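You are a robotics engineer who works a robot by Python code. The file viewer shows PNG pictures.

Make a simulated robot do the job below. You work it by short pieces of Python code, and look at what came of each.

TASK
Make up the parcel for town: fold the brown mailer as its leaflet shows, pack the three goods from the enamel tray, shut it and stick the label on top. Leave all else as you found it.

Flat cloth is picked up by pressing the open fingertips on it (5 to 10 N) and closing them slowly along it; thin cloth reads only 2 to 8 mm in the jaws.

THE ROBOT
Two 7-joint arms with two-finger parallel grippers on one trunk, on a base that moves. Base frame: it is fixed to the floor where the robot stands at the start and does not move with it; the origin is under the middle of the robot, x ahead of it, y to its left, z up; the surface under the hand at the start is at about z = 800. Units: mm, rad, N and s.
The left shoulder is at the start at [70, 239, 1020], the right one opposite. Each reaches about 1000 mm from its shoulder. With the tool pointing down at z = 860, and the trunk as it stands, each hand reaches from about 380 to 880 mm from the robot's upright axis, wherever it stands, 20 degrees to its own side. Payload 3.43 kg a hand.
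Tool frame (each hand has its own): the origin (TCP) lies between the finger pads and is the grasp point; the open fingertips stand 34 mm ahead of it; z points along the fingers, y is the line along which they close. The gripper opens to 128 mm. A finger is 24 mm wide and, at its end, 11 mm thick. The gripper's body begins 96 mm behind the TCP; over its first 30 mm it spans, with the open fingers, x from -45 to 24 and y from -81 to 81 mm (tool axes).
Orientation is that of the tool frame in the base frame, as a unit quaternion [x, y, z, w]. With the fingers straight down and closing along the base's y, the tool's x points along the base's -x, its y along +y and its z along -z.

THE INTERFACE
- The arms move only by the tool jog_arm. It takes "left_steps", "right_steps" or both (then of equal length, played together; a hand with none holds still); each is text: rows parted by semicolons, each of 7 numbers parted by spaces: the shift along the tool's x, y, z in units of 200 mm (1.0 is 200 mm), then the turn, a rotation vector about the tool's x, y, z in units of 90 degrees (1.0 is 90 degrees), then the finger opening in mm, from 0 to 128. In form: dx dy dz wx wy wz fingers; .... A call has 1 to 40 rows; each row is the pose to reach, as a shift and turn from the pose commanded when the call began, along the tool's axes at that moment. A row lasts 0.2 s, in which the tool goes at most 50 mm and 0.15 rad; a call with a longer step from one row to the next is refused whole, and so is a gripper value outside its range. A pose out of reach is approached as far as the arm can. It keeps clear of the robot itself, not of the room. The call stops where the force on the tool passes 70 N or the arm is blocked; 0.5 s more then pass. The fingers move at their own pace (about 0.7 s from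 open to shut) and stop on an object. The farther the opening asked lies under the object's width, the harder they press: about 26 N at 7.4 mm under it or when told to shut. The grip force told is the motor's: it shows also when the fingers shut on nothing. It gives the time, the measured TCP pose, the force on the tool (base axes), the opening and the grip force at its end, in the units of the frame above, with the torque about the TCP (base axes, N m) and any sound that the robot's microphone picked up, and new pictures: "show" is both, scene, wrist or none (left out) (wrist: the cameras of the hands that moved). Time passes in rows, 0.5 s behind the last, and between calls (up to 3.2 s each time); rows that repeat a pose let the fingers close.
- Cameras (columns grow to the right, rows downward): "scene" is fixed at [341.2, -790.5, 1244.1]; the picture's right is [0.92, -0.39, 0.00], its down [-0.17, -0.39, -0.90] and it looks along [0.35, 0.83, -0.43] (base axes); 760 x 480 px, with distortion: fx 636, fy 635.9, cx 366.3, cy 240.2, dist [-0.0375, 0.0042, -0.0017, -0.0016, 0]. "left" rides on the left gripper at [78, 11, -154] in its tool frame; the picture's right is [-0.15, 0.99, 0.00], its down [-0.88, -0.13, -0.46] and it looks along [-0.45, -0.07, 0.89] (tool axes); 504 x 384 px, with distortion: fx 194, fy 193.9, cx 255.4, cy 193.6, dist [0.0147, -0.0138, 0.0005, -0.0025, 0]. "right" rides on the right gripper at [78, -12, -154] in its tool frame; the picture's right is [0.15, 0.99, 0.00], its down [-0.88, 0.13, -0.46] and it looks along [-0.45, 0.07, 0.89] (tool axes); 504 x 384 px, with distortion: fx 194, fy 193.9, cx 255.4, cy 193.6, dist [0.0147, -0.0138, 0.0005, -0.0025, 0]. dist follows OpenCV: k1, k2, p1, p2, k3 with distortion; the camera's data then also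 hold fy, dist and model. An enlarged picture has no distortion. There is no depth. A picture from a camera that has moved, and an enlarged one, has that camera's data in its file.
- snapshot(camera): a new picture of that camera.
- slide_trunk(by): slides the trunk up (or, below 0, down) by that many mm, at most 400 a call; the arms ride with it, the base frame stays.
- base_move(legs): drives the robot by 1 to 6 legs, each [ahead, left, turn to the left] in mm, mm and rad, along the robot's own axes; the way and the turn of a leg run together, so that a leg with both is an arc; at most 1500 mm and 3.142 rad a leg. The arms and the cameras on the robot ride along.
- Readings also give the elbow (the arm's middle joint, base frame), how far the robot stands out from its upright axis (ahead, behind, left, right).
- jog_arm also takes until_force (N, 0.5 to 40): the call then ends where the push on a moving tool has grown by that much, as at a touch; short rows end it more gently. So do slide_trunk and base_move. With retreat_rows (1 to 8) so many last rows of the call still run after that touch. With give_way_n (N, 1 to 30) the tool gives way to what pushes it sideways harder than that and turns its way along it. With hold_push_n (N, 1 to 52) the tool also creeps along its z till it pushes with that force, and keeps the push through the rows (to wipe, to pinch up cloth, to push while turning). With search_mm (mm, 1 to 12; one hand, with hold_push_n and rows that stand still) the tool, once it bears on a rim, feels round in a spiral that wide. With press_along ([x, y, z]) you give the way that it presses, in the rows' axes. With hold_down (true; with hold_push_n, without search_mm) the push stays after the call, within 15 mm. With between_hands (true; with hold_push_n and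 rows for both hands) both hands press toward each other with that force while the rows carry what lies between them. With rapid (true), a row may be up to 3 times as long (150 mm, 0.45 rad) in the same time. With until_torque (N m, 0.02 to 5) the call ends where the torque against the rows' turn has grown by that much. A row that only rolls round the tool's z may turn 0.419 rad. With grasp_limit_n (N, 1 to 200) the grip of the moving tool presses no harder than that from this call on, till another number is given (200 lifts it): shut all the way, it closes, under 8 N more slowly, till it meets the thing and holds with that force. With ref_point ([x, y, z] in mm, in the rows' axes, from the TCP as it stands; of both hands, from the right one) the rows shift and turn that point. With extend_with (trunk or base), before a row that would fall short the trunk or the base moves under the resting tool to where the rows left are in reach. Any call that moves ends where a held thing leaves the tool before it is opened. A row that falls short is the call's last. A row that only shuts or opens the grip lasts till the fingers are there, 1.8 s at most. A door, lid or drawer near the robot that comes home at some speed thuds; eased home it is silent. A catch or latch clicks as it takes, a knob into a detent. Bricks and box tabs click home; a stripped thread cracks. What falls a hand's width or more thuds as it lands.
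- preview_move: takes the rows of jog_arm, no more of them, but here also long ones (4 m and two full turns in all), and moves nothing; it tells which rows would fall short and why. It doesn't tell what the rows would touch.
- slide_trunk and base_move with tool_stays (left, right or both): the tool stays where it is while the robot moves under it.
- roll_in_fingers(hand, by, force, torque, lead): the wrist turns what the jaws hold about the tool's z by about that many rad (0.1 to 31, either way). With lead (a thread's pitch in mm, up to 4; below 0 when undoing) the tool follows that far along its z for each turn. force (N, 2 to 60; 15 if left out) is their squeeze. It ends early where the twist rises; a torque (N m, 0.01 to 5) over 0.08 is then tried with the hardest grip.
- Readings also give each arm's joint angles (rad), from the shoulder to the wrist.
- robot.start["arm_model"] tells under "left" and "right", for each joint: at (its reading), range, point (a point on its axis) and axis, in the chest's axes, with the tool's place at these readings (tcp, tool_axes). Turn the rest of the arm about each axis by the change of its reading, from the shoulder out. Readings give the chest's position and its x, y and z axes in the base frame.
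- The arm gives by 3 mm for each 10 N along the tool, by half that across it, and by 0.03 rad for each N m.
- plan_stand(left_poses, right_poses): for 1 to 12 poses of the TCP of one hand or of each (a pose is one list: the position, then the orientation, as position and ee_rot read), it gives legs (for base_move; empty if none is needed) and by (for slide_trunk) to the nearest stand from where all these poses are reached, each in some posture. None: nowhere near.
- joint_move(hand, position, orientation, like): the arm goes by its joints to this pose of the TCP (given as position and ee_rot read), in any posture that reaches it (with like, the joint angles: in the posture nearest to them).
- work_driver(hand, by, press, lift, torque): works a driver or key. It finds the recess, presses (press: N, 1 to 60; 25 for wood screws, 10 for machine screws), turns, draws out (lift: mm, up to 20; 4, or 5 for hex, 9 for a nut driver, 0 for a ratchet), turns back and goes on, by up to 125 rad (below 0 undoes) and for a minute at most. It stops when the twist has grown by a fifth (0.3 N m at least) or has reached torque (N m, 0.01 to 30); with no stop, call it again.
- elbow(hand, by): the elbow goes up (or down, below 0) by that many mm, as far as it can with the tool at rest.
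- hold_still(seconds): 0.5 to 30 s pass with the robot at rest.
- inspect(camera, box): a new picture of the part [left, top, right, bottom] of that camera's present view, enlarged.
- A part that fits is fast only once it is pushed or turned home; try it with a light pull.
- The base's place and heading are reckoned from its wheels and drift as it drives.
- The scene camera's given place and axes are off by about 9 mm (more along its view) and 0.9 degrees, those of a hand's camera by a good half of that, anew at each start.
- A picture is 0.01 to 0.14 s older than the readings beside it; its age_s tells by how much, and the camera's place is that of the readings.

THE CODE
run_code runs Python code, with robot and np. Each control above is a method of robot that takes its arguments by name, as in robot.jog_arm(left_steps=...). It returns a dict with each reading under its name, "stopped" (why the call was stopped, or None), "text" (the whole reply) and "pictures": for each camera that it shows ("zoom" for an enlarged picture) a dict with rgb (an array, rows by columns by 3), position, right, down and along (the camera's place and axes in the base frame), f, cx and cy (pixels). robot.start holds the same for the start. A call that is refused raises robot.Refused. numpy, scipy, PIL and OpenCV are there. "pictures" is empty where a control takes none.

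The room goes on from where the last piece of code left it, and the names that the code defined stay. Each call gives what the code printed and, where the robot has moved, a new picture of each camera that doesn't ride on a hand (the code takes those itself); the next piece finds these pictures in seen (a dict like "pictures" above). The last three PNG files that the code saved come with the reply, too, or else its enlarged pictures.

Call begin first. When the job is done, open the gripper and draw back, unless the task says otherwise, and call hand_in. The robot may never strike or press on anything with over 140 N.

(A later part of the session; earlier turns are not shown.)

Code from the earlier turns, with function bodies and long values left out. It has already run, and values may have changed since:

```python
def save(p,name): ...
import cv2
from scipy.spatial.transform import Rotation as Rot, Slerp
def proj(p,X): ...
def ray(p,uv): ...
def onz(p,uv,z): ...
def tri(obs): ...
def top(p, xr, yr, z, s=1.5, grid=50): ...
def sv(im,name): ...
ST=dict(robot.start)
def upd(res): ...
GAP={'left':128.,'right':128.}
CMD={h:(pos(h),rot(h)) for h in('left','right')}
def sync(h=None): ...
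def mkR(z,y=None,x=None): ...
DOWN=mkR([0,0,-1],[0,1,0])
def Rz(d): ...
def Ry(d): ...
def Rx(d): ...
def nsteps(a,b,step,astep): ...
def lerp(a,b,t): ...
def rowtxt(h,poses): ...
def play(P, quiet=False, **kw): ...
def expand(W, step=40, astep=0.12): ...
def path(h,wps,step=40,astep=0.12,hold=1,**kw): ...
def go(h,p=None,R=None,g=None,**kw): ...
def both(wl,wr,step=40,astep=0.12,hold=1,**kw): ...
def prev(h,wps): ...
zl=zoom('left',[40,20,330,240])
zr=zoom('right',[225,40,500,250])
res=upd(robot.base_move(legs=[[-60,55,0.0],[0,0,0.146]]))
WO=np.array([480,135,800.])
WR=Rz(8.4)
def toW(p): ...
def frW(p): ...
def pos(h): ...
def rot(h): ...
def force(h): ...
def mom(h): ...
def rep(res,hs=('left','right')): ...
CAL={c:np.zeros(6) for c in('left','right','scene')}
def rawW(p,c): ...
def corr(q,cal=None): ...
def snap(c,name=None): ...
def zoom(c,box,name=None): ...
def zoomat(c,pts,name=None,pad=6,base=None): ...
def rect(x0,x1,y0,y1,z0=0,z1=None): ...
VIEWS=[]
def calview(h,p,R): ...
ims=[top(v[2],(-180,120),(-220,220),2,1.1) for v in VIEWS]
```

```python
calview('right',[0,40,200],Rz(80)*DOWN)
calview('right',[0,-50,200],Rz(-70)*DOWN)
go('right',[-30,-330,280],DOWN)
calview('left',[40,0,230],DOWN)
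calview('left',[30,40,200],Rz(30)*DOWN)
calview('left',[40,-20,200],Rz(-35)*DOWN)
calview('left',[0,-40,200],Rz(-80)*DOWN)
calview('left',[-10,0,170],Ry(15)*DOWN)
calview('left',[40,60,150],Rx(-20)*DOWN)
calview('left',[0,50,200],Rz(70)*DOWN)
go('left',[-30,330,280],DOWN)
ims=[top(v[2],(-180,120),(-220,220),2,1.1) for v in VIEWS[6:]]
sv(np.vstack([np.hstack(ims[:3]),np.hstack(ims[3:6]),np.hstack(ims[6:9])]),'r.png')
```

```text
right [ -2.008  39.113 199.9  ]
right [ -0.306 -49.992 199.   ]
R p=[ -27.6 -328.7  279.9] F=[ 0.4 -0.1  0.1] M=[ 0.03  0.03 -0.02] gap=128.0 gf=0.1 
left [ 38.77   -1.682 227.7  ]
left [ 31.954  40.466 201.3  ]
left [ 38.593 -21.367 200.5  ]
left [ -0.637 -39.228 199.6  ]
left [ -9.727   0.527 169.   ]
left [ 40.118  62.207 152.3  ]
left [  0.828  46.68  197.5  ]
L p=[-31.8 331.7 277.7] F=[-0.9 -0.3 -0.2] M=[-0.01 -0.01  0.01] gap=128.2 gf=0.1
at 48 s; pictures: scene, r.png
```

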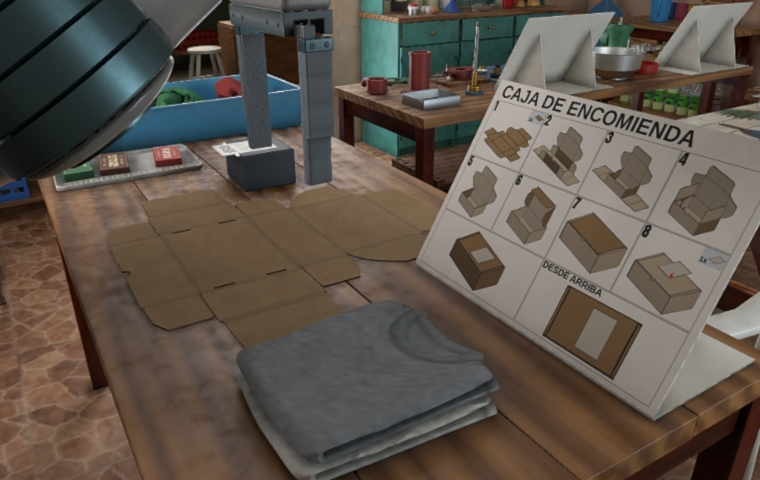

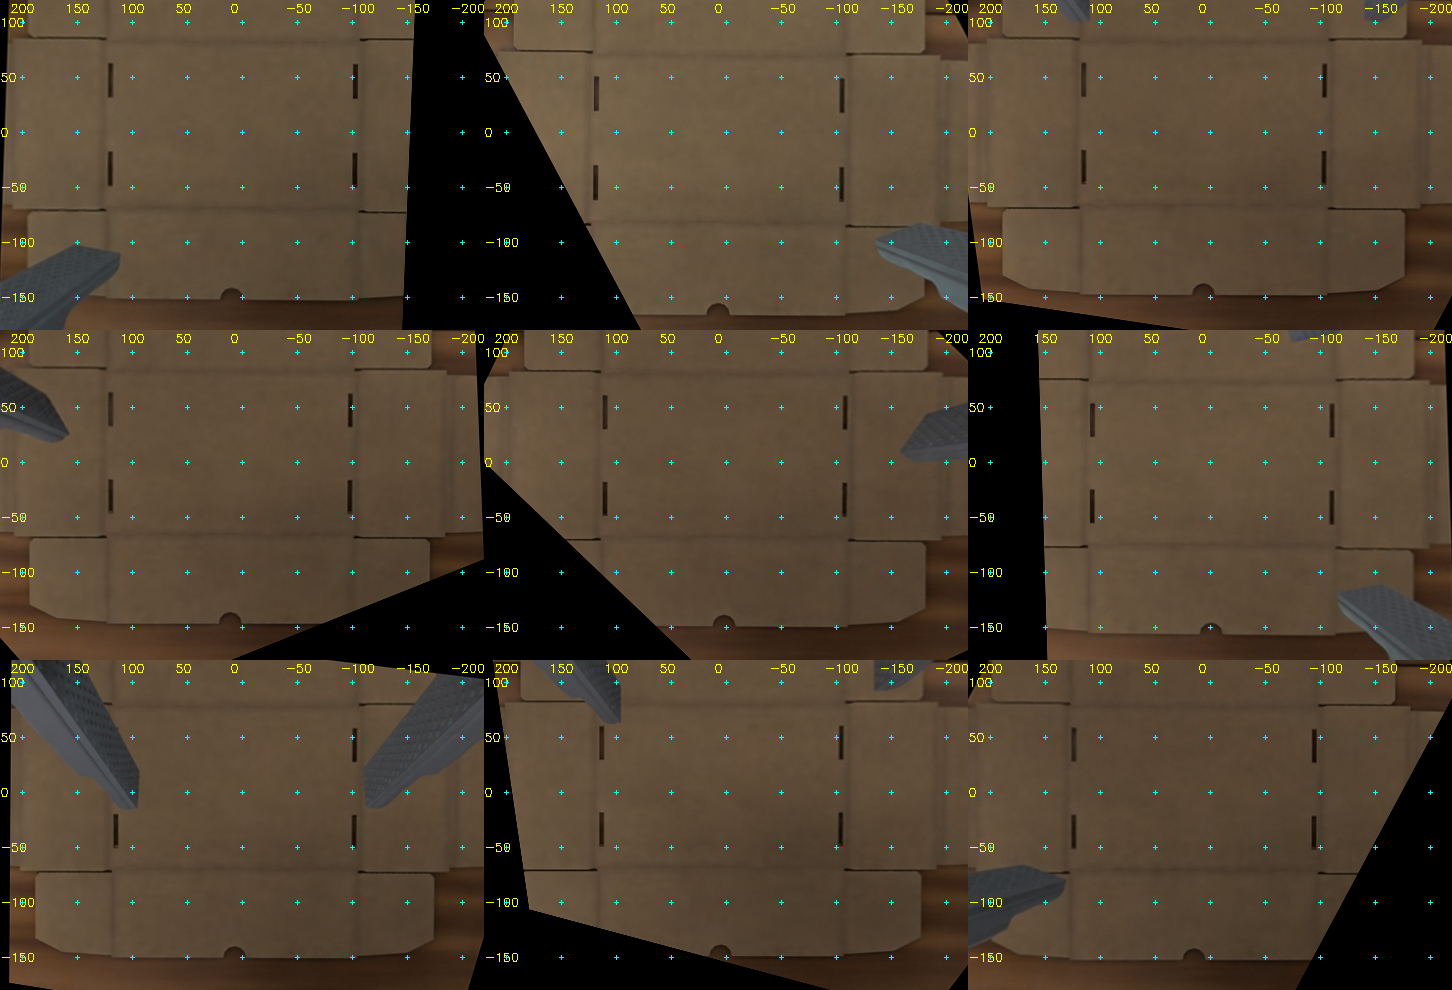

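```python
from scipy.optimize import least_squares
XR=(-200,120);YR=(-230,230);S=3
def g2(im): return cv2.GaussianBlur(cv2.cvtColor(im,cv2.COLOR_RGB2GRAY).astype(np.float32),(0,0),1.5)
FE=[(41,114),(-39,114),(41,-109),(-39,-109),(-150,3),(-77,120),(-78,-115),(79,120),(79,-115),(-77,188),(-78,-184),(-141,189),(-143,-184)]
def topix(x,y): return (YR[1]-y)*S,(XR[1]-x)*S
ref=g2(top(VIEWS[0][2],XR,YR,2,S,0))
def matchall(p):
    im=g2(top(p,XR,YR,2,S,0)); out={}
    for j,(x,y) in enumerate(FE):
        c,r=map(int,topix(x,y)); hw=(21 if j<4 else 13)*S; hv=12*S
        T=ref[r-hw:r+hw+1,c-hv:c+hv+1]; m=20*S
        r0=max(0,r-hw-m);c0=max(0,c-hv-m)
        res=cv2.matchTemplate(im[r0:r+hw+m+1,c0:c+hv+m+1],T,cv2.TM_CCOEFF_NORMED)
        _,mx,_,(a,b)=cv2.minMaxLoc(res)
        if mx>0.85:
            cc=c0+a+hv; rr=r0+b+hw
            X=np.array([XR[1]-rr/S,YR[1]-cc/S,2]); out[j]=proj(p,X)[0]
    return out
OBS=[]
for i,(h,b,z) in enumerate(VIEWS):
    o=matchall(z); print(i,h,list(o))
    for j,uv in o.items(): OBS.append((i,j,uv))
def resid(v,ret=False):
    cal={'left':v[:6],'right':v[6:12]}; z0=v[12]; P=np.c_[v[13:].reshape(-1,2),np.full(len(FE),z0)]
    cams=[corr(V[2]['raw'],cal[V[0]]) for V in VIEWS]; r=[]
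    for i,j,uv in OBS:
        r.append((onz(cams[i],uv,z0)[0]-P[j])[:2])
    r=np.array(r)
    if ret: return r
    return np.r_[r.ravel(),v[:3]/8,v[3:6]/0.015,v[6:9]/8,v[9:12]/0.015]
v0=np.r_[np.zeros(12),2,np.array(FE,float).ravel()]
sol=least_squares(resid,v0,loss='soft_l1',f_scale=0.7,x_scale=np.r_[[1,1,1,.003,.003,.003]*2,np.ones(1+2*len(FE))])
print(sol.x[:6],sol.x[6:12],sol.x[12]); print(sol.x[13:].reshape(-1,2))
r=resid(sol.x,True); print('rms',np.sqrt((r**2).mean()))
for i in range(len(VIEWS)): print(i,np.mean([r[k] for k,o in enumerate(OBS) if o[0]==i],0))
```

```text
0 right [0, 1, 2, 3, 4, 5, 6, 7, 8, 9, 10, 11, 12]
1 right [0, 1, 2, 3, 4, 5, 6, 7, 8, 9, 10, 11, 12]
2 right [0, 1, 2, 4, 5, 6, 7, 8, 9, 11]
3 right [0, 2, 4, 5, 6, 7, 8, 9, 10, 11, 12]
4 right [0, 1, 2, 3, 4, 5, 6, 7, 9, 11]
5 right [0, 2, 3, 7, 8]
6 right [0, 1, 2, 3, 4, 5, 6, 7, 8, 9]
7 right [0, 1, 2, 3, 4, 6, 7, 8]
8 left [0, 1, 2, 3, 4, 5, 6, 7, 8, 9, 10, 11, 12]
9 left [0, 1, 2, 3, 4, 5, 6, 7, 8, 9, 10, 11, 12]
10 left [0, 1, 2, 3, 4, 5, 6, 7, 8, 9, 10, 12]
11 left [0, 1, 2, 3, 4, 5, 6, 7, 8, 10]
12 left [1, 2, 3, 4, 5, 6, 8, 9, 10, 11, 12]
13 left [0, 1, 2, 3, 4, 5, 6, 8, 9, 10, 11, 12]
14 left [0, 1, 2, 3, 4, 6, 7, 8, 11]
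[  2.247   1.077 -10.722   0.014  -0.006   0.006] [ 7.014 -0.804 -1.721 -0.004 -0.003  0.005] 4.454801776749051
[[  40.701  118.817]
 [ -39.131  119.194]
 [  38.976 -103.38 ]
 [ -41.091 -102.652]
 [-150.66     9.348]
 [ -76.9    125.381]
 [ -79.61  -108.397]
 [  78.85   124.739]
 [  76.71  -109.771]
 [ -76.577  193.312]
 [ -79.99  -177.072]
 [-140.017  194.137]
 [-144.786 -176.432]]
rms 2.9845820839073793
0 [-0.062  1.125]
1 [ 0.398 -1.249]
2 [-0.186 -0.45 ]
3 [ 0.468 -0.022]
4 [-1.793 -0.797]
5 [0.174 2.262]
6 [0.38  0.664]
7 [0.126 1.902]
8 [-0.251 -0.008]
9 [0.856 0.495]
10 [ 0.898 -0.474]
11 [-0.016 -0.859]
12 [-0.343 -0.064]
13 [-3.998  1.538]
14 [-0.985 -1.069]
at 48 s; pictures: none, as the robot has not moved
```

```python
r=resid(sol.x,True)
for k,o in enumerate(OBS):
    if np.linalg.norm(r[k])>3: print(o[0],o[1],r[k])
OBS0=OBS
OBS=[o for k,o in enumerate(OBS0) if np.linalg.norm(r[k])<6]
sol=least_squares(resid,sol.x,loss='soft_l1',f_scale=1.5,x_scale=np.r_[[1,1,1,.003,.003,.003]*2,np.ones(1+2*len(FE))])
print(sol.x[:6],sol.x[6:12],sol.x[12]); print(sol.x[13:].reshape(-1,2))
r=resid(sol.x,True); print('rms',np.sqrt((r**2).mean()))
for i in range(len(VIEWS)): 
    rr=np.array([r[k] for k,o in enumerate(OBS) if o[0]==i]); print(i,rr.mean(0),rr.std(0))
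```

```text
1 11 [ 16.259 -14.068]
4 4 [-19.98   -7.425]
5 3 [-4.081 10.188]
9 12 [1.492 5.633]
10 9 [ 1.75  -5.204]
13 4 [-28.019  15.905]
13 9 [-15.476  13.211]
13 11 [ 6.659 -8.476]
14 11 [-3.673 -4.566]
[  2.063   1.514 -11.17    0.015  -0.006   0.007] [ 6.857 -0.731 -2.068 -0.004 -0.002  0.005] 4.411356941386799
[[  40.816  119.052]
 [ -39.134  119.47 ]
 [  39.049 -103.465]
 [ -41.026 -102.819]
 [-150.575    9.43 ]
 [ -76.935  125.615]
 [ -79.714 -108.474]
 [  79.033  124.976]
 [  76.819 -109.856]
 [ -76.432  193.466]
 [ -80.044 -177.244]
 [-140.485  194.77 ]
 [-144.909 -176.476]]
rms 0.8740364129493924
0 [-0.02   1.048] [0.269 0.146]
1 [-0.937 -0.261] [0.204 0.232]
2 [-0.192 -0.498] [0.804 0.222]
3 [ 0.64  -0.137] [0.225 0.112]
4 [ 0.27  -0.126] [0.288 0.224]
5 [1.143 0.229] [0.144 0.54 ]
6 [0.333 0.702] [0.238 0.235]
7 [0.076 1.773] [0.328 0.25 ]
8 [-0.334  0.031] [0.242 0.554]
9 [0.756 0.457] [0.242 1.437]
10 [ 0.828 -0.452] [0.248 1.362]
11 [-0.024 -0.895] [0.193 0.327]
12 [-0.264 -0.086] [0.191 0.197]
13 [-1.281 -0.292] [0.275 0.257]
14 [-1.064 -1.15 ] [0.86  1.306]
at 48 s; pictures: none, as the robot has not moved
```

```python
CAL['left']=sol.x[:6].copy(); CAL['right']=sol.x[6:12].copy()
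def fine(h,p,R=None,g=None,n=2,tol=0.5,**kw):
    R=R if R is not None else CMD[h][1]
    go(h,p,R,g,quiet=True,**kw)
    for i in range(n):
        sync(h)
        if np.linalg.norm(pos(h)-p)<tol and (rot(h).inv()*R).magnitude()<0.004: break
        go(h,p,R,g,quiet=True)
def touch(h,d,dist,f=3,step=3,**kw):
    d=np.array(d,float); d/=np.linalg.norm(d)
    return go(h,CMD[h][0]+d*dist,step=step,hold=0,until_force=f,**kw)
sync()
go('right',[-120,-240,150],DOWN,0)
fine('right',[-120,-240,52],DOWN,0)
res=touch('right',[0,0,-1],25,3,1.5); print(res['text'])
zR=zoom('scene',[100,250,300,400],'s.png')
go('right',[-120,-240,100])
fine('right',[0,0,100],DOWN,0)
fine('right',[0,0,52],DOWN,0)
res=touch('right',[0,0,-1],25,3,1.5)
res=upd(robot.hold_still(seconds=1)); rep(res,['right'])
zoomat('scene',rect(-30,30,-30,30,0,60),'z.png')
```

```text
R p=[-120.9 -241.5  152.1] F=[-0.4  0.1 -0.6] M=[ 0.04 -0.03  0.  ] gap=0.1 gf=20.8 
R p=[-120.4 -240.8   34.8] F=[-0.3 -0.3  0.6] M=[0.   0.02 0.  ] gap=0.1 gf=20.7  STOPPED:stopped in row 14 (right hand): the force on the tool changed by as much as was asked; the commanded pose now lies on the row's line, as far along as the tool got | stopped in row 14 (right hand): the force on the tool changed by as much as was asked; the commanded pose now lies on the row's line, as far along as the tool got
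clock: 56.0
left_position: [400.0, 458.9, 1077.5]
left_ee_rot: [-0.074, 0.997, -0.004, 0.0]
left_force: [0.4, 0.0, -0.5]
left_moment: [0.02, 0.0, 0.02]
left_finger_gap: 128.2
left_gripper_force: 0.0
left_joint angles: [2.374, 0.922, -1.869, 1.777, 2.11, -1.808, 0.857]
left_elbow: [131.9, 648.2, 1219.0]
right_position: [396.1, -120.8, 834.8]
right_ee_rot: [-0.075, 0.997, -0.001, -0.001]
right_force: [-0.3, -0.3, 0.6]
right_moment: [0.0, 0.02, 0.0]
right_finger_gap: 0.1
right_gripper_force: 20.7
right_joint angles: [1.979, 0.915, -1.897, 2.377, -1.398, 1.4, -1.742]
right_elbow: [354.6, -449.8, 1122.8]
right joints allow a turn about the tool's z of: [4.887, -1.222]
trunk travel left (down, up): [-501.0, 439.0]
robot x, y, heading: [-60.5, 57.3, 0.145]
stands out: [567.0, 299.0, 643.0, 637.0]
chest position: [-55.6, 54.0, 1019.1]
chest axes: [[0.9899, 0.1419, -0.0034], [-0.1419, 0.9899, -0.0003], [0.0033, 0.0007, 1.0]]
stopped in row 14 (right hand): the force on the tool changed by as much as was asked; the commanded pose now lies on the row's line, as far along as the tool got
R p=[-119.4 -239.4   99.3] F=[ 0.   0.7 -0.1] M=[-0.02  0.01  0.  ] gap=0.1 gf=20.1 
R p=[ 2.  -0.5 36.6] F=[-1.4  0.1  0.5] M=[-0.01 -0.01  0.03] gap=0.1 gf=20.2  STOPPED:stopped in row 13 (right hand): the force on the tool changed by as much as was asked; the commanded pose now lies on the row's line, as far along as the tool got | stopped in row 13 (right hand): the force on the tool changed by as much as was asked; the commanded pose now lies on the row's line, as far along as the tool got
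R p=[ 2.1 -0.6 36.7] F=[-0.1 -0.3 -1.2] M=[-0.   -0.01  0.  ] gap=0.1 gf=20.5
at 67 s; pictures: scene, s.png, z.png
```

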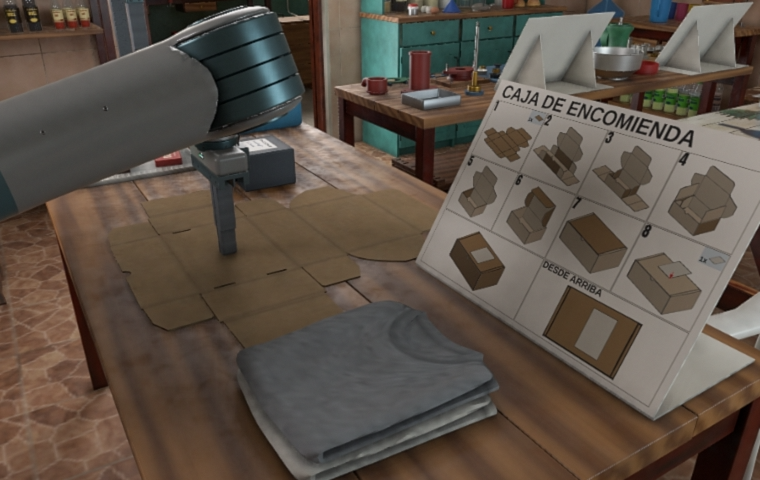

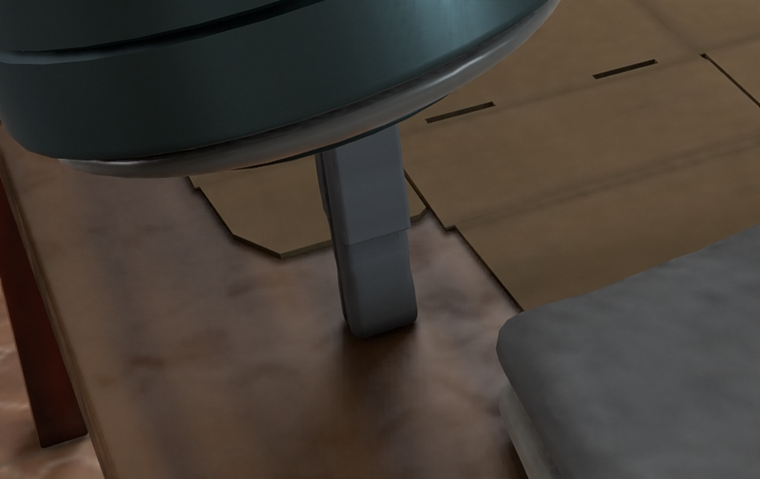

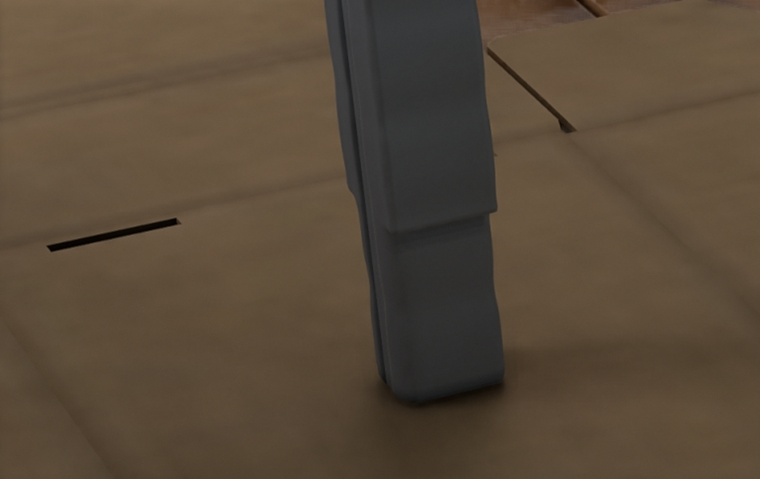

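```python
def resid2(v): return np.r_[resid(v),(v[12]-2.8)*20]
sol=least_squares(resid2,sol.x,loss='soft_l1',f_scale=1.5,x_scale=np.r_[[1,1,1,.003,.003,.003]*2,np.ones(1+2*len(FE))])
print(sol.x[:6],sol.x[6:12],sol.x[12]); print(sol.x[13:].reshape(-1,2))
CAL['left']=sol.x[:6].copy(); CAL['right']=sol.x[6:12].copy()
FP=np.c_[sol.x[13:].reshape(-1,2),np.full(len(FE),2.8)]
go('right',[0,0,120]); 
go('right',[200,10,220],DOWN,128,hold=3)
b=snap('right'); z1=zoomat('right',rect(60,400,-200,200),base=b)
sv(top(z1,(40,420),(-230,240),2.8,2.5),'a.png')
go('right',[40,-160,170],DOWN,128,hold=2)
b=snap('right'); z2=zoomat('right',rect(-160,100,-310,-90),base=b)
sv(top(z2,(-170,170),(-330,-60),2.8,3),'b.png')
go('right',[-120,-300,330],DOWN,128)
fine('left',[40,170,170],DOWN,128,hold=2)
b=snap('left'); z3=zoomat('left',rect(-160,100,90,320),base=b)
sv(top(z3,(-170,170),(70,340),2.8,3),'c.png')
```

```text
[  2.313   1.199 -10.918   0.015  -0.006   0.007] [ 6.707 -1.063 -1.755 -0.004 -0.002  0.005] 2.8089086377224826
[[  41.     119.477]
 [ -39.227  119.909]
 [  39.238 -103.832]
 [ -41.119 -103.16 ]
 [-151.049    9.462]
 [ -77.153  126.058]
 [ -79.946 -108.857]
 [  79.346  125.445]
 [  77.132 -110.288]
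 [ -76.669  194.196]
 [ -80.276 -177.931]
 [-140.953  195.524]
 [-145.381 -177.165]]
R p=[ -1.7  -0.4 118.8] F=[ 0.7 -0.3  0.9] M=[-0.02  0.    0.01] gap=0.1 gf=20.2 
R p=[197.4   9.3 220.8] F=[-0.6  0.4 -0.6] M=[-0.01 -0.02  0.02] gap=128.2 gf=0.0 
R p=[  38.7 -161.8  170.5] F=[ 0.8 -0.  -0.2] M=[ 0.03  0.04 -0.02] gap=128.2 gf=0.2 
R p=[-122.9 -300.7  330.5] F=[-0.9  0.1  0.2] M=[-0.03 -0.01 -0.02] gap=128.2 gf=0.0
at 79 s; pictures: scene, a.png, b.png, c.png
```

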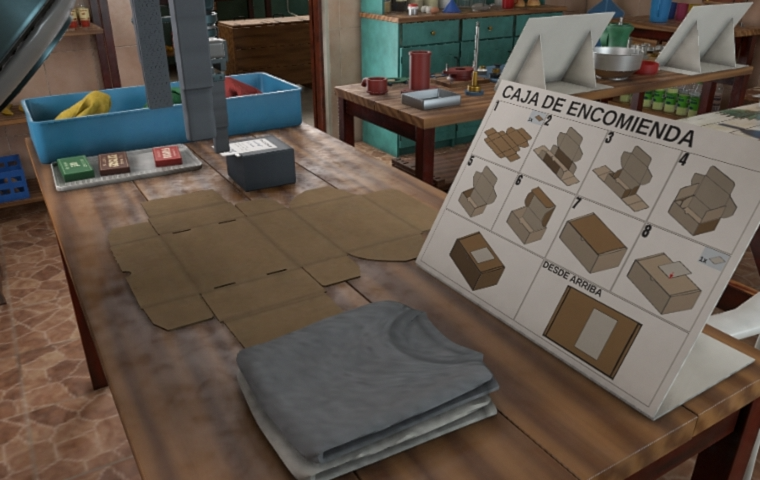

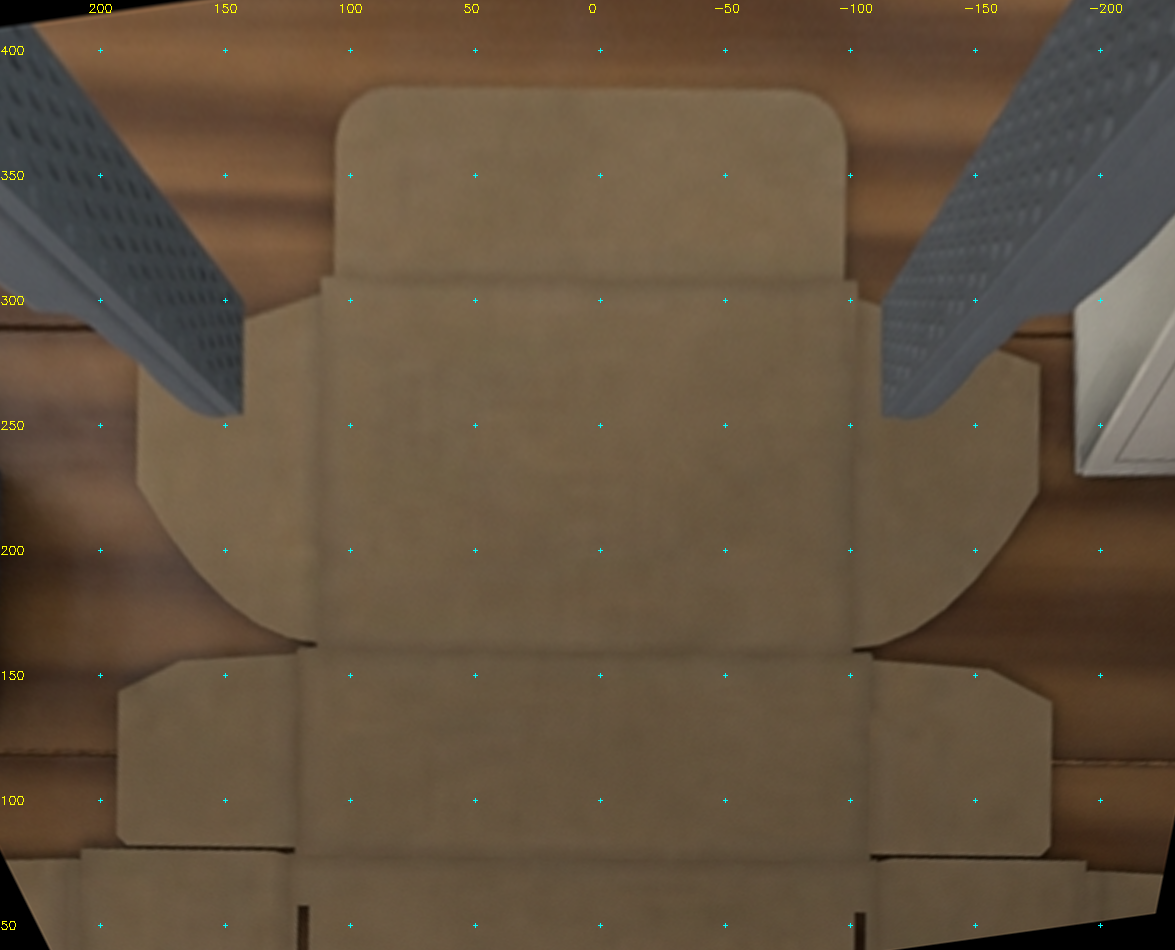

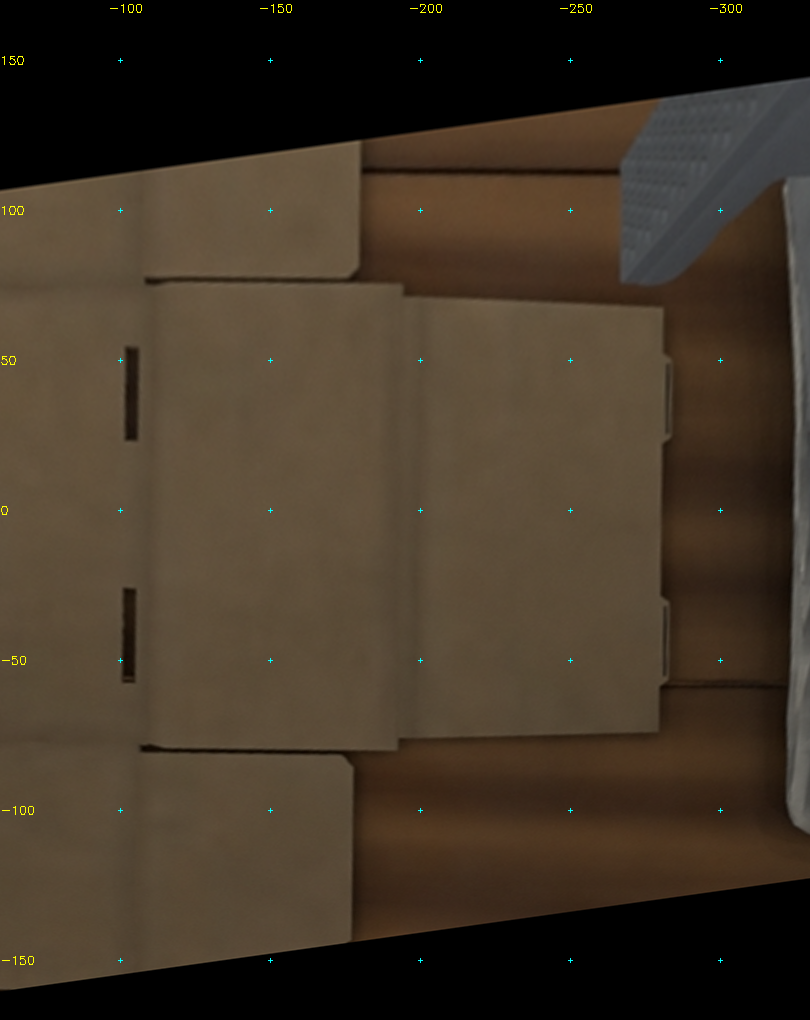

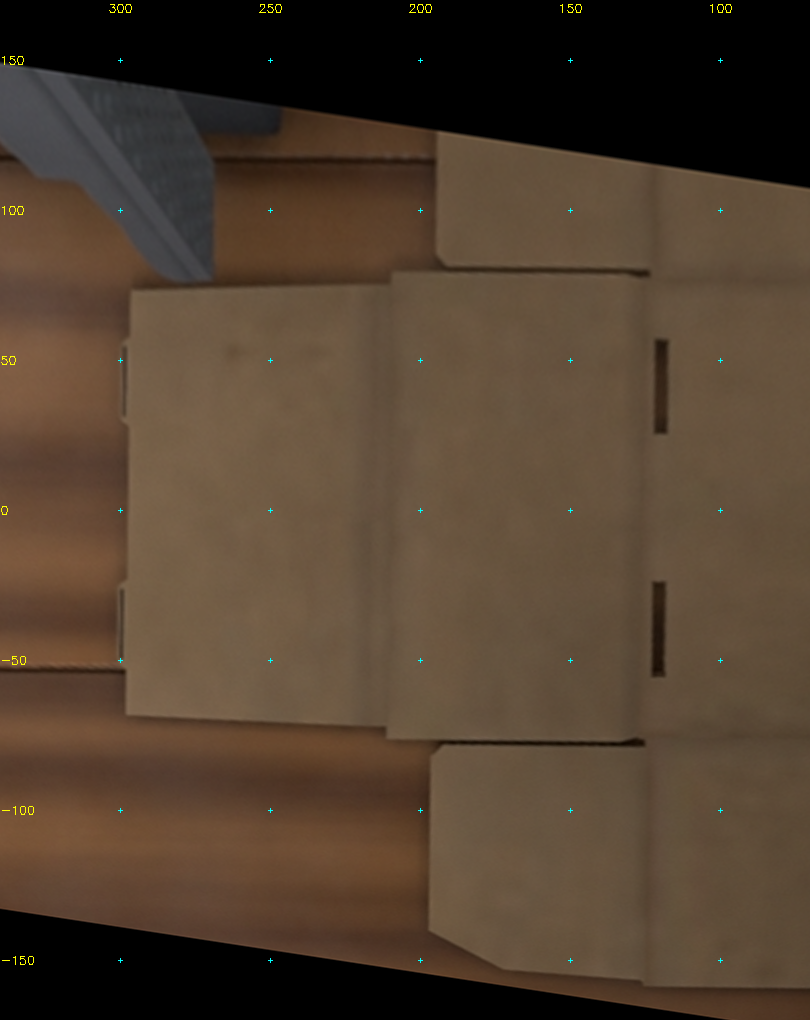

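```python
def mir(P): return [(u,-v) for u,v in P]
def miru(P): return [(-u,v) for u,v in P]
earB=[(79.5,115),(79.5,183),(82,186),(141,186),(154,161),(157,115)]
wing=[(162,107),(163,115),(172,138),(195,163),(224,180),(276,180),(302,107)]
side=[(-76,119),(-78,127),(-78,202),(78,202),(78,127),(76,119)]
strip=[(-74,202),(-74,210),(74,210),(74,202)]
inner=[(-74,210),(-70.5,288.5),(-54,288.5),(-54,292),(-26,292),(-26,288.5),(26,288.5),(26,292),(54,292),(54,288.5),(70.5,288.5),(74,210)]
PAN={'base':(None,None,None,[(-76,-119),(-76,119),(76,119),(76,-119)]),
'F':('base',(-76,0),(0,1,0),[(-76,-115),(-160,-115),(-160,-10),(-153,-7),(-150,0),(-153,7),(-160,10),(-160,115),(-76,115)]),
'B':('base',(76,0),(0,-1,0),[(76,-115),(160,-115),(160,115),(76,115)]),
'eFL':('F',(0,115),(1,0,0),miru(earB)),'eFR':('F',(0,-115),(-1,0,0),mir(miru(earB))),
'eBL':('B',(0,115),(1,0,0),earB),'eBR':('B',(0,-115),(-1,0,0),mir(earB)),
'lid':('B',(160,0),(0,-1,0),[(160,-107),(308.5,-107),(308.5,107),(160,107)]),
'wL':('lid',(0,107),(1,0,0),wing),'wR':('lid',(0,-107),(-1,0,0),mir(wing)),
'tuck':('lid',(308.5,0),(0,-1,0),[(308.5,-102),(365,-102),(378,-96),(384.5,-82),(384.5,82),(378,96),(365,102),(308.5,102)]),
'sL':('base',(0,119),(1,0,0),side),'tL':('sL',(0,202),(1,0,0),strip),'iL':('tL',(0,210),(1,0,0),inner),
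'sR':('base',(0,-119),(-1,0,0),mir(side)),'tR':('sR',(0,-202),(-1,0,0),mir(strip)),'iR':('tR',(0,-210),(-1,0,0),mir(inner))}
BOX=dict(x=0.,y=8.1,yaw=-0.47,**{k:0. for k in PAN if k!='base'})
HZ=1.5
def ptf(name,B=None):
    B=B or BOX
    par,h,ax,_=PAN[name]
    if par is None: return Rz(B['yaw']),np.array([B['x'],B['y'],0.])
    R,t=ptf(par,B); c=np.array([h[0],h[1],HZ]); Q=Rot.from_rotvec(np.array(ax,float)*np.radians(B[name]))
    return R*Q, t+R.apply(c-Q.apply(c))
def ppt(name,u,v,w=1.5,B=None):
    R,t=ptf(name,B); return R.apply([u,v,w])+t
def bp(u,v,w): return ppt('base',u,v,w)
def bR(R=None): return Rz(BOX['yaw'])*(DOWN if R is None else R)
SLOTS=[[(su*25,sv_*109.4),(su*56,sv_*109.4),(su*56,sv_*113.8),(su*25,sv_*113.8)] for su in(1,-1) for sv_ in(1,-1)]
def overlay(p,name=None,B=None,w=3,only=None,sc=1):
    im=np.ascontiguousarray(np.asarray(p['rgb']).astype(np.uint8)).copy()
    if sc!=1: im=cv2.resize(im,None,fx=sc,fy=sc,interpolation=cv2.INTER_CUBIC)
    items=[(k,PAN[k][3]) for k in PAN if only is None or k in only]+[('base',s) for s in SLOTS]
    for k,P in items:
        R,t=ptf(k,B); X=R.apply([(u,v,w) for u,v in P])+t
        X=np.concatenate([np.linspace(X[i],X[(i+1)%len(X)],5)[:-1] for i in range(len(X))])
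        uv=proj(p,X)
        if (uv<-5e3).any(): continue
        uv=(uv+0.5)*sc-0.5
        cv2.polylines(im,[np.round(uv*8).astype(np.int32)],True,(0,255,255),1,cv2.LINE_AA,3)
    if name: sv(im,name)
    return im
go('left',[-30,330,280],DOWN,quiet=True)
go('right',[-150,-150,380],DOWN,quiet=True)
zs=zoom('scene',[90,160,440,370],'s.png')
overlay(zs,'o.png')
```

```text
at 83 s; pictures: scene, s.png, o.png
```

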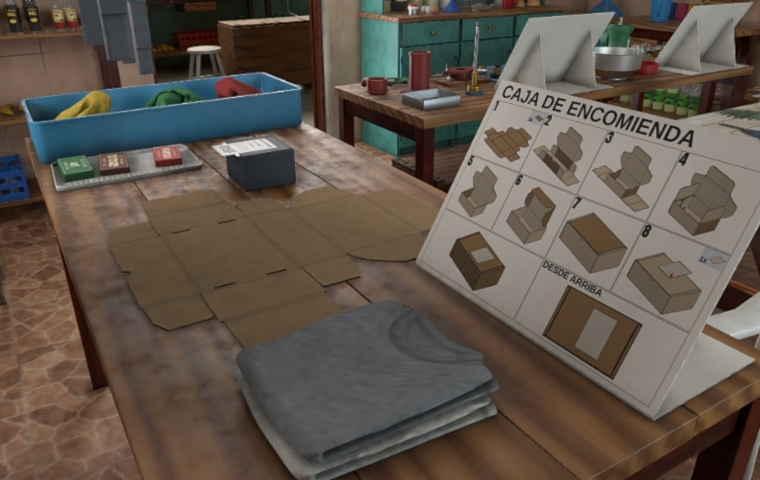

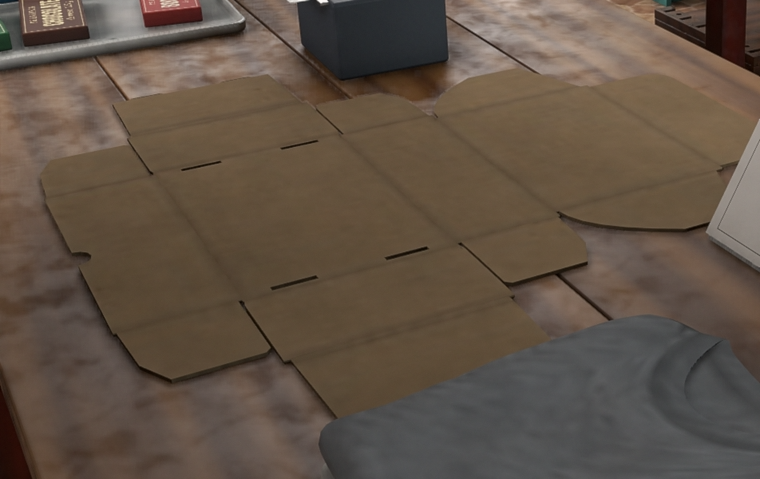

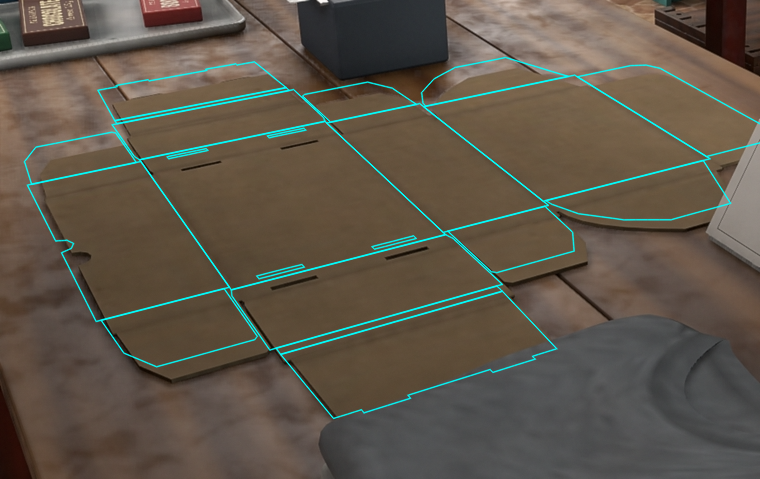

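```python
SC=[((-40.5,111.6),(201.5,166)),((40.5,111.6),(299.5,144.7)),((-40.5,-111.6),(294.3,282.5)),((40.5,-111.6),(406.7,253)),
((-78,-202),(286,362)),((78,-202),(514,296)),((-141,-186),(172,377)),((141,-186),(587,260.5)),((-70.5,288.5),(112,103.5)),((70.5,288.5),(268,74.5)),((-160,-115),(112,332)),((308.5,-107),(723,167)),((224,-180),(684,228))]
def rs(c):
    q=corr(zs['raw'],c)
    return np.r_[(proj(q,[bp(u,v,2.8) for (u,v),_ in SC])-np.array([uv for _,uv in SC])).ravel(),c[:3]/9,c[3:]/0.016]
s2=least_squares(rs,np.zeros(6),loss='soft_l1',x_scale=[1,1,1,.001,.001,.001]); print(s2.x); print(rs(s2.x)[:-6].reshape(-1,2))
CAL['scene']=s2.x
zs=corr(zs['raw']); overlay(zs,'o.png')
print(zs['position'])
# look at the fingers from the side
go('right',[-100,-230,130],Rz(75)*DOWN,40,hold=3)
b=snap('scene'); z=zoomat('scene',rect(-150,-50,-240,-220,90,270),'f.png',base=b)
```

```text
[-0.042  1.278 -1.582  0.008 -0.009  0.006]
[[ 0.069 -0.202]
 [ 0.406 -0.043]
 [ 0.371 -0.03 ]
 [ 0.838 -0.101]
 [-1.752 -1.428]
 [ 1.529 -1.998]
 [-0.034  0.886]
 [ 0.032 -0.028]
 [ 0.285 -0.013]
 [-0.49  -0.29 ]
 [-0.317  1.145]
 [-0.767  0.506]
 [-0.297  0.563]]
[-273.57  -896.965  443.622]
R p=[-101.3 -229.8  129.2] F=[-0.   0.4  0.7] M=[ 0.02  0.01 -0.03] gap=39.6 gf=0.1
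at 86 s; pictures: scene, o.png, f.png
```

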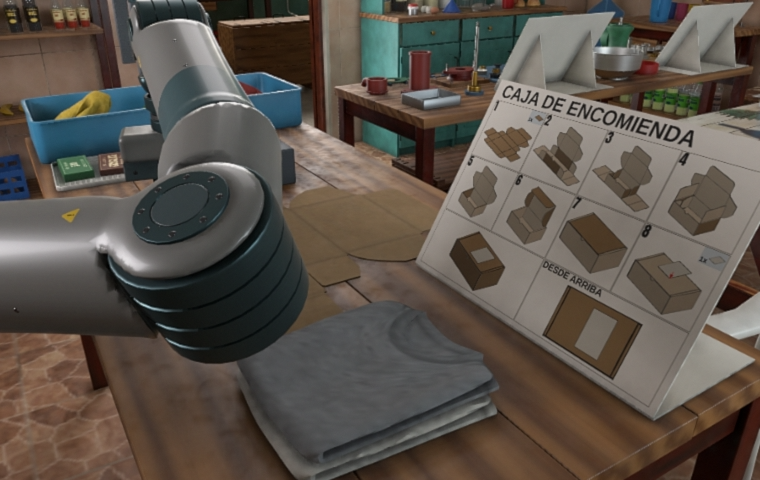

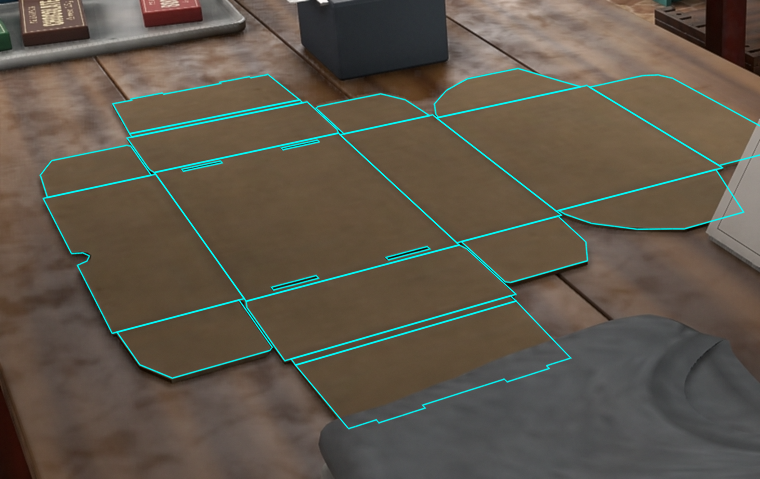

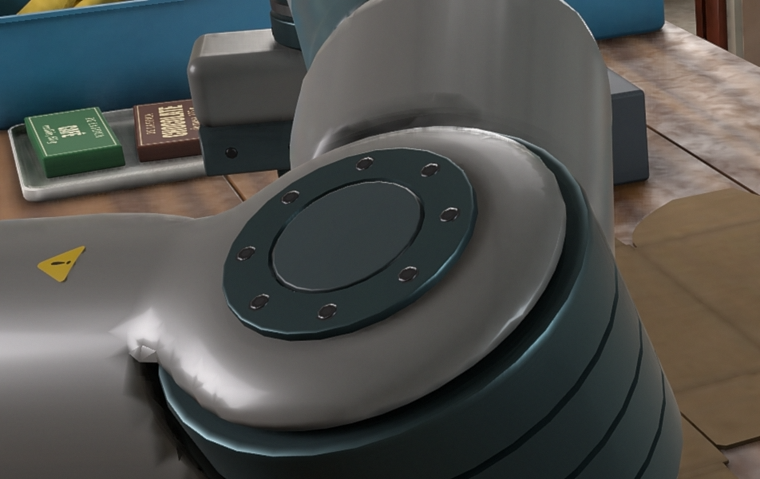

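```python
go('right',[-100,-230,200],DOWN,40,quiet=True)
res=upd(robot.slide_trunk(by=150)); sync(); rep(res)
fine('left',[0,0,130],Rz(-17)*Rz(90)*DOWN,40,hold=3)
b=snap('scene'); z=zoomat('scene',rect(-110,110,-5,5,85,330),'f.png',base=b)
z2=zoomat('scene',rect(-60,60,-5,5,85,230),'f2.png',base=b)
print(toW(ST['left_elbow']),toW(ST['right_elbow']),ST['left_joint angles'],ST['right_joint angles'])
# rectify into tool's y-z plane
def planeview(p,o,e1,e2,r1,r2,s=3,grid=20):
    a=np.arange(r1[0],r1[1],1/s); b=np.arange(r2[1],r2[0],-1/s); A,B=np.meshgrid(a,b)
    X=np.array(o,float)+A.reshape(-1,1)*np.array(e1,float)+B.reshape(-1,1)*np.array(e2,float)
    uv=proj(p,X).reshape(A.shape+(2,)).astype(np.float32)
    im=np.ascontiguousarray(cv2.remap(np.asarray(p['rgb']).astype(np.uint8),uv[...,0],uv[...,1],cv2.INTER_CUBIC))
    if grid:
        for y in np.arange(np.ceil(r2[0]/grid)*grid,r2[1],grid):
            r=int(round((r2[1]-y)*s)); cv2.putText(im,str(int(y)),(0,r+4),0,0.4,(255,255,0),1)
            for x in np.arange(np.ceil(r1[0]/grid)*grid,r1[1],grid):
                cv2.drawMarker(im,(int(round((x-r1[0])*s)),r),(0,255,255),cv2.MARKER_CROSS,5,1)
        for x in np.arange(np.ceil(r1[0]/grid)*grid,r1[1],grid):
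            cv2.putText(im,str(int(x)),(int(round((x-r1[0])*s))-10,12),0,0.4,(255,255,0),1)
    return im
Rl=rot('left')
sv(planeview(z,pos('left'),-Rl.apply([0,1,0]),-Rl.apply([0,0,1]),(-110,110),(-50,200),4),'f.png')
```

```text
L p=[-29.1 329.4 428.8] F=[-0.5  0.7  0.1] M=[ 0.02 -0.02 -0.02] gap=128.2 gf=0.0 R p=[-102.  -230.8  348. ] F=[ 0.7 -0.2  0.6] M=[ 0.01  0.02 -0.01] gap=39.6 gf=0.1 
[-79.555 290.235 530.9  ] [-200.029 -543.409  497.7  ] [2.007, 0.188, -2.138, 1.824, 1.92, -1.028, 2.693] [1.997, 0.852, -1.422, 2.147, -1.073, 1.796, -1.77]
at 96 s; pictures: scene, f2.png, f.png
```

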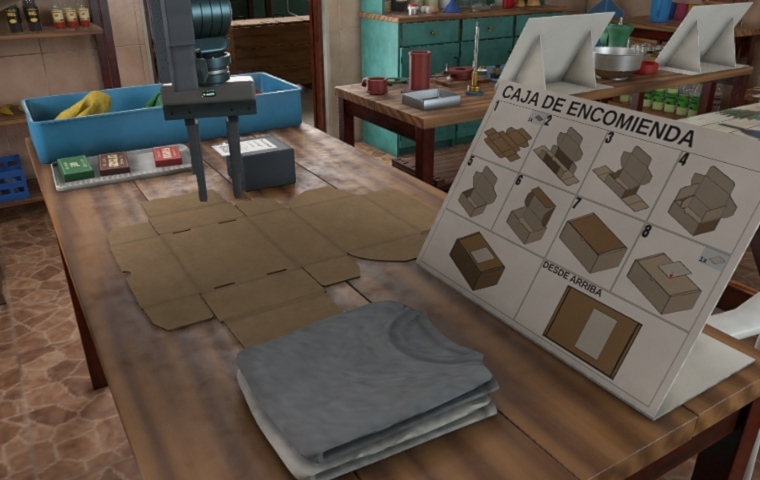

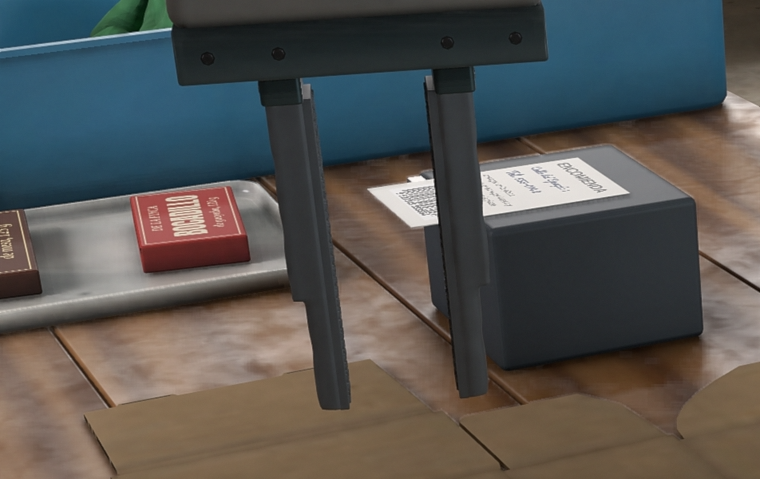

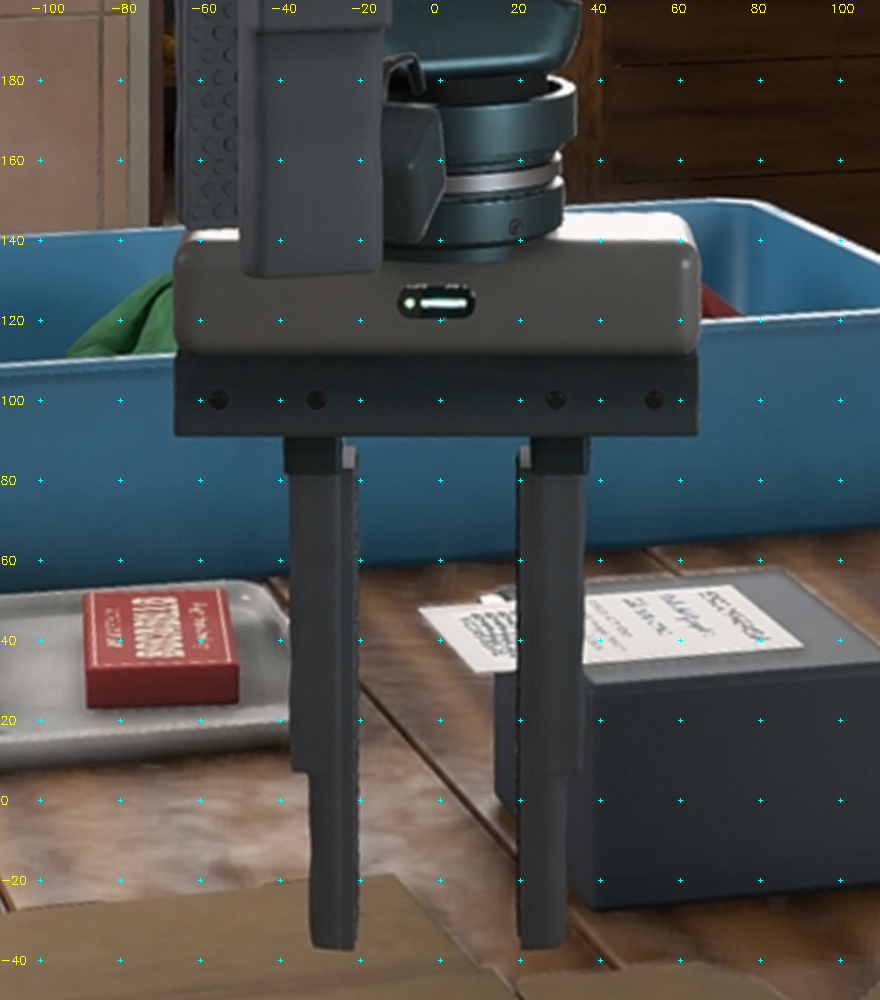

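```python
def tcp(tip,R,loc=(0,0,34)): return np.array(tip,float)-R.apply(loc)
RLh=Rx(-20)*Rz(-80)*DOWN
print(RLh.apply([0,0,1]),RLh.apply([1,0,0]))
RRf=Ry(-3)*Rz(90)*DOWN
prev('left',[([0,80,130],DOWN),(tcp(bp(-10,75,10),RLh),RLh)])
prev('right',[(tcp(bp(-168,-50,100),RRf,(0,64,34)),RRf),(tcp(bp(-168,-50,0),RRf,(0,64,34)),RRf),(tcp(bp(-50,-50,70),RRf,(0,64,34)),RRf)])
```

```text
[-0.    -0.342 -0.94 ] [-0.174  0.925 -0.337]
every row is in reach
right hand would fall short: row 3 (row 3: the arm would meet the other arm; short by 118.0 mm and 0.0 rad; the last pose is in reach with the trunk moved by -350.0 mm; with extend_with the robot looks for a place from which the rows are in reach)
at 96 s; pictures: scene
```

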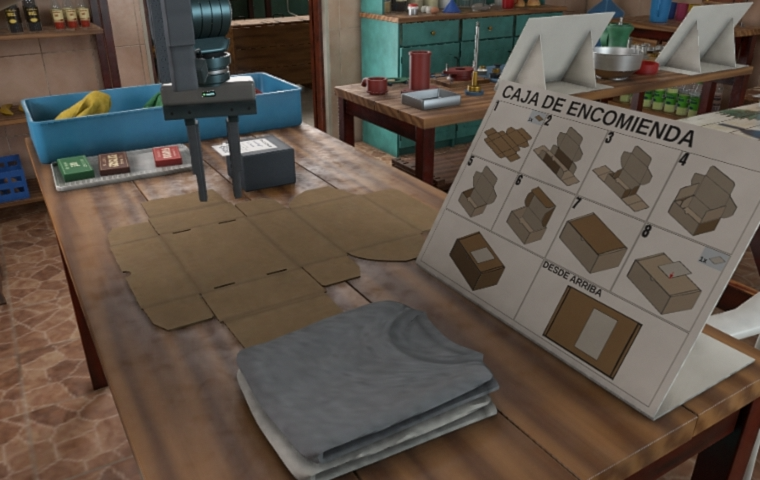

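```python
def press(h,f=12,d=(0,0,-1),n=6,down=True):
    a=CMD[h][1].inv().apply(np.array(d,float)/np.linalg.norm(d))
    kw=dict(hold_push_n=f,press_along=[float(v) for v in a])
    if down: kw['hold_down']=True
    return play({h:[(CMD[h][0],CMD[h][1],GAP[h])]*n},**kw)
sync()
go('left',[0,80,130],RLh,0,quiet=True)
fine('left',tcp(bp(25,80,14),RLh),RLh,0)
touch('left',[0,0,-1],15,3,2)
press('left',14)
LOC=(0,64,34)
sync('right')
go('right',tcp(bp(-168,-50,150),RRf,LOC),RRf,128)
fine('right',tcp(bp(-168,-50,10),RRf,LOC),RRf,128)
touch('right',[0,0,-1],15,3,1)
print(pos('right')+rot('right').apply(LOC), force('left'))
zoomat('scene',rect(-190,-20,-60,-30,0,60),'z.png')
```

```text
L p=[ 26.5 100.   39. ] F=[-1.2 -0.   0.7] M=[-0.02  0.01  0.02] gap=0.0 gf=20.1  STOPPED:stopped in row 6 (left hand): the force on the tool changed by as much as was asked; the commanded pose now lies on the row's line, as far along as the tool got | stopped in row 6 (left hand): the force on the tool changed by as much as was asked; the commanded pose now lies on the row's line, as far along as the tool got
L p=[ 26.5 100.1  38.6] F=[-2.5  2.2 14.1] M=[ 0.1   0.1  -0.01] gap=0.0 gf=20.6 
R p=[-105.3  -37.6  187.9] F=[ 0.2  0.5 -0.5] M=[ 0.    0.01 -0.01] gap=128.2 gf=0.0 
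R p=[-104.6  -40.8   38.5] F=[-0.5 -0.   0.1] M=[0.01 0.01 0.02] gap=128.2 gf=0.1  STOPPED:stopped in row 13 (right hand): the force on the tool changed by as much as was asked; the commanded pose now lies on the row's line, as far along as the tool got | stopped in row 13 (right hand): the force on the tool changed by as much as was asked; the commanded pose now lies on the row's line, as far along as the tool got
[-166.704  -40.609    1.188] [-1.184  0.882 12.4  ]
at 115 s; pictures: scene, z.png
```

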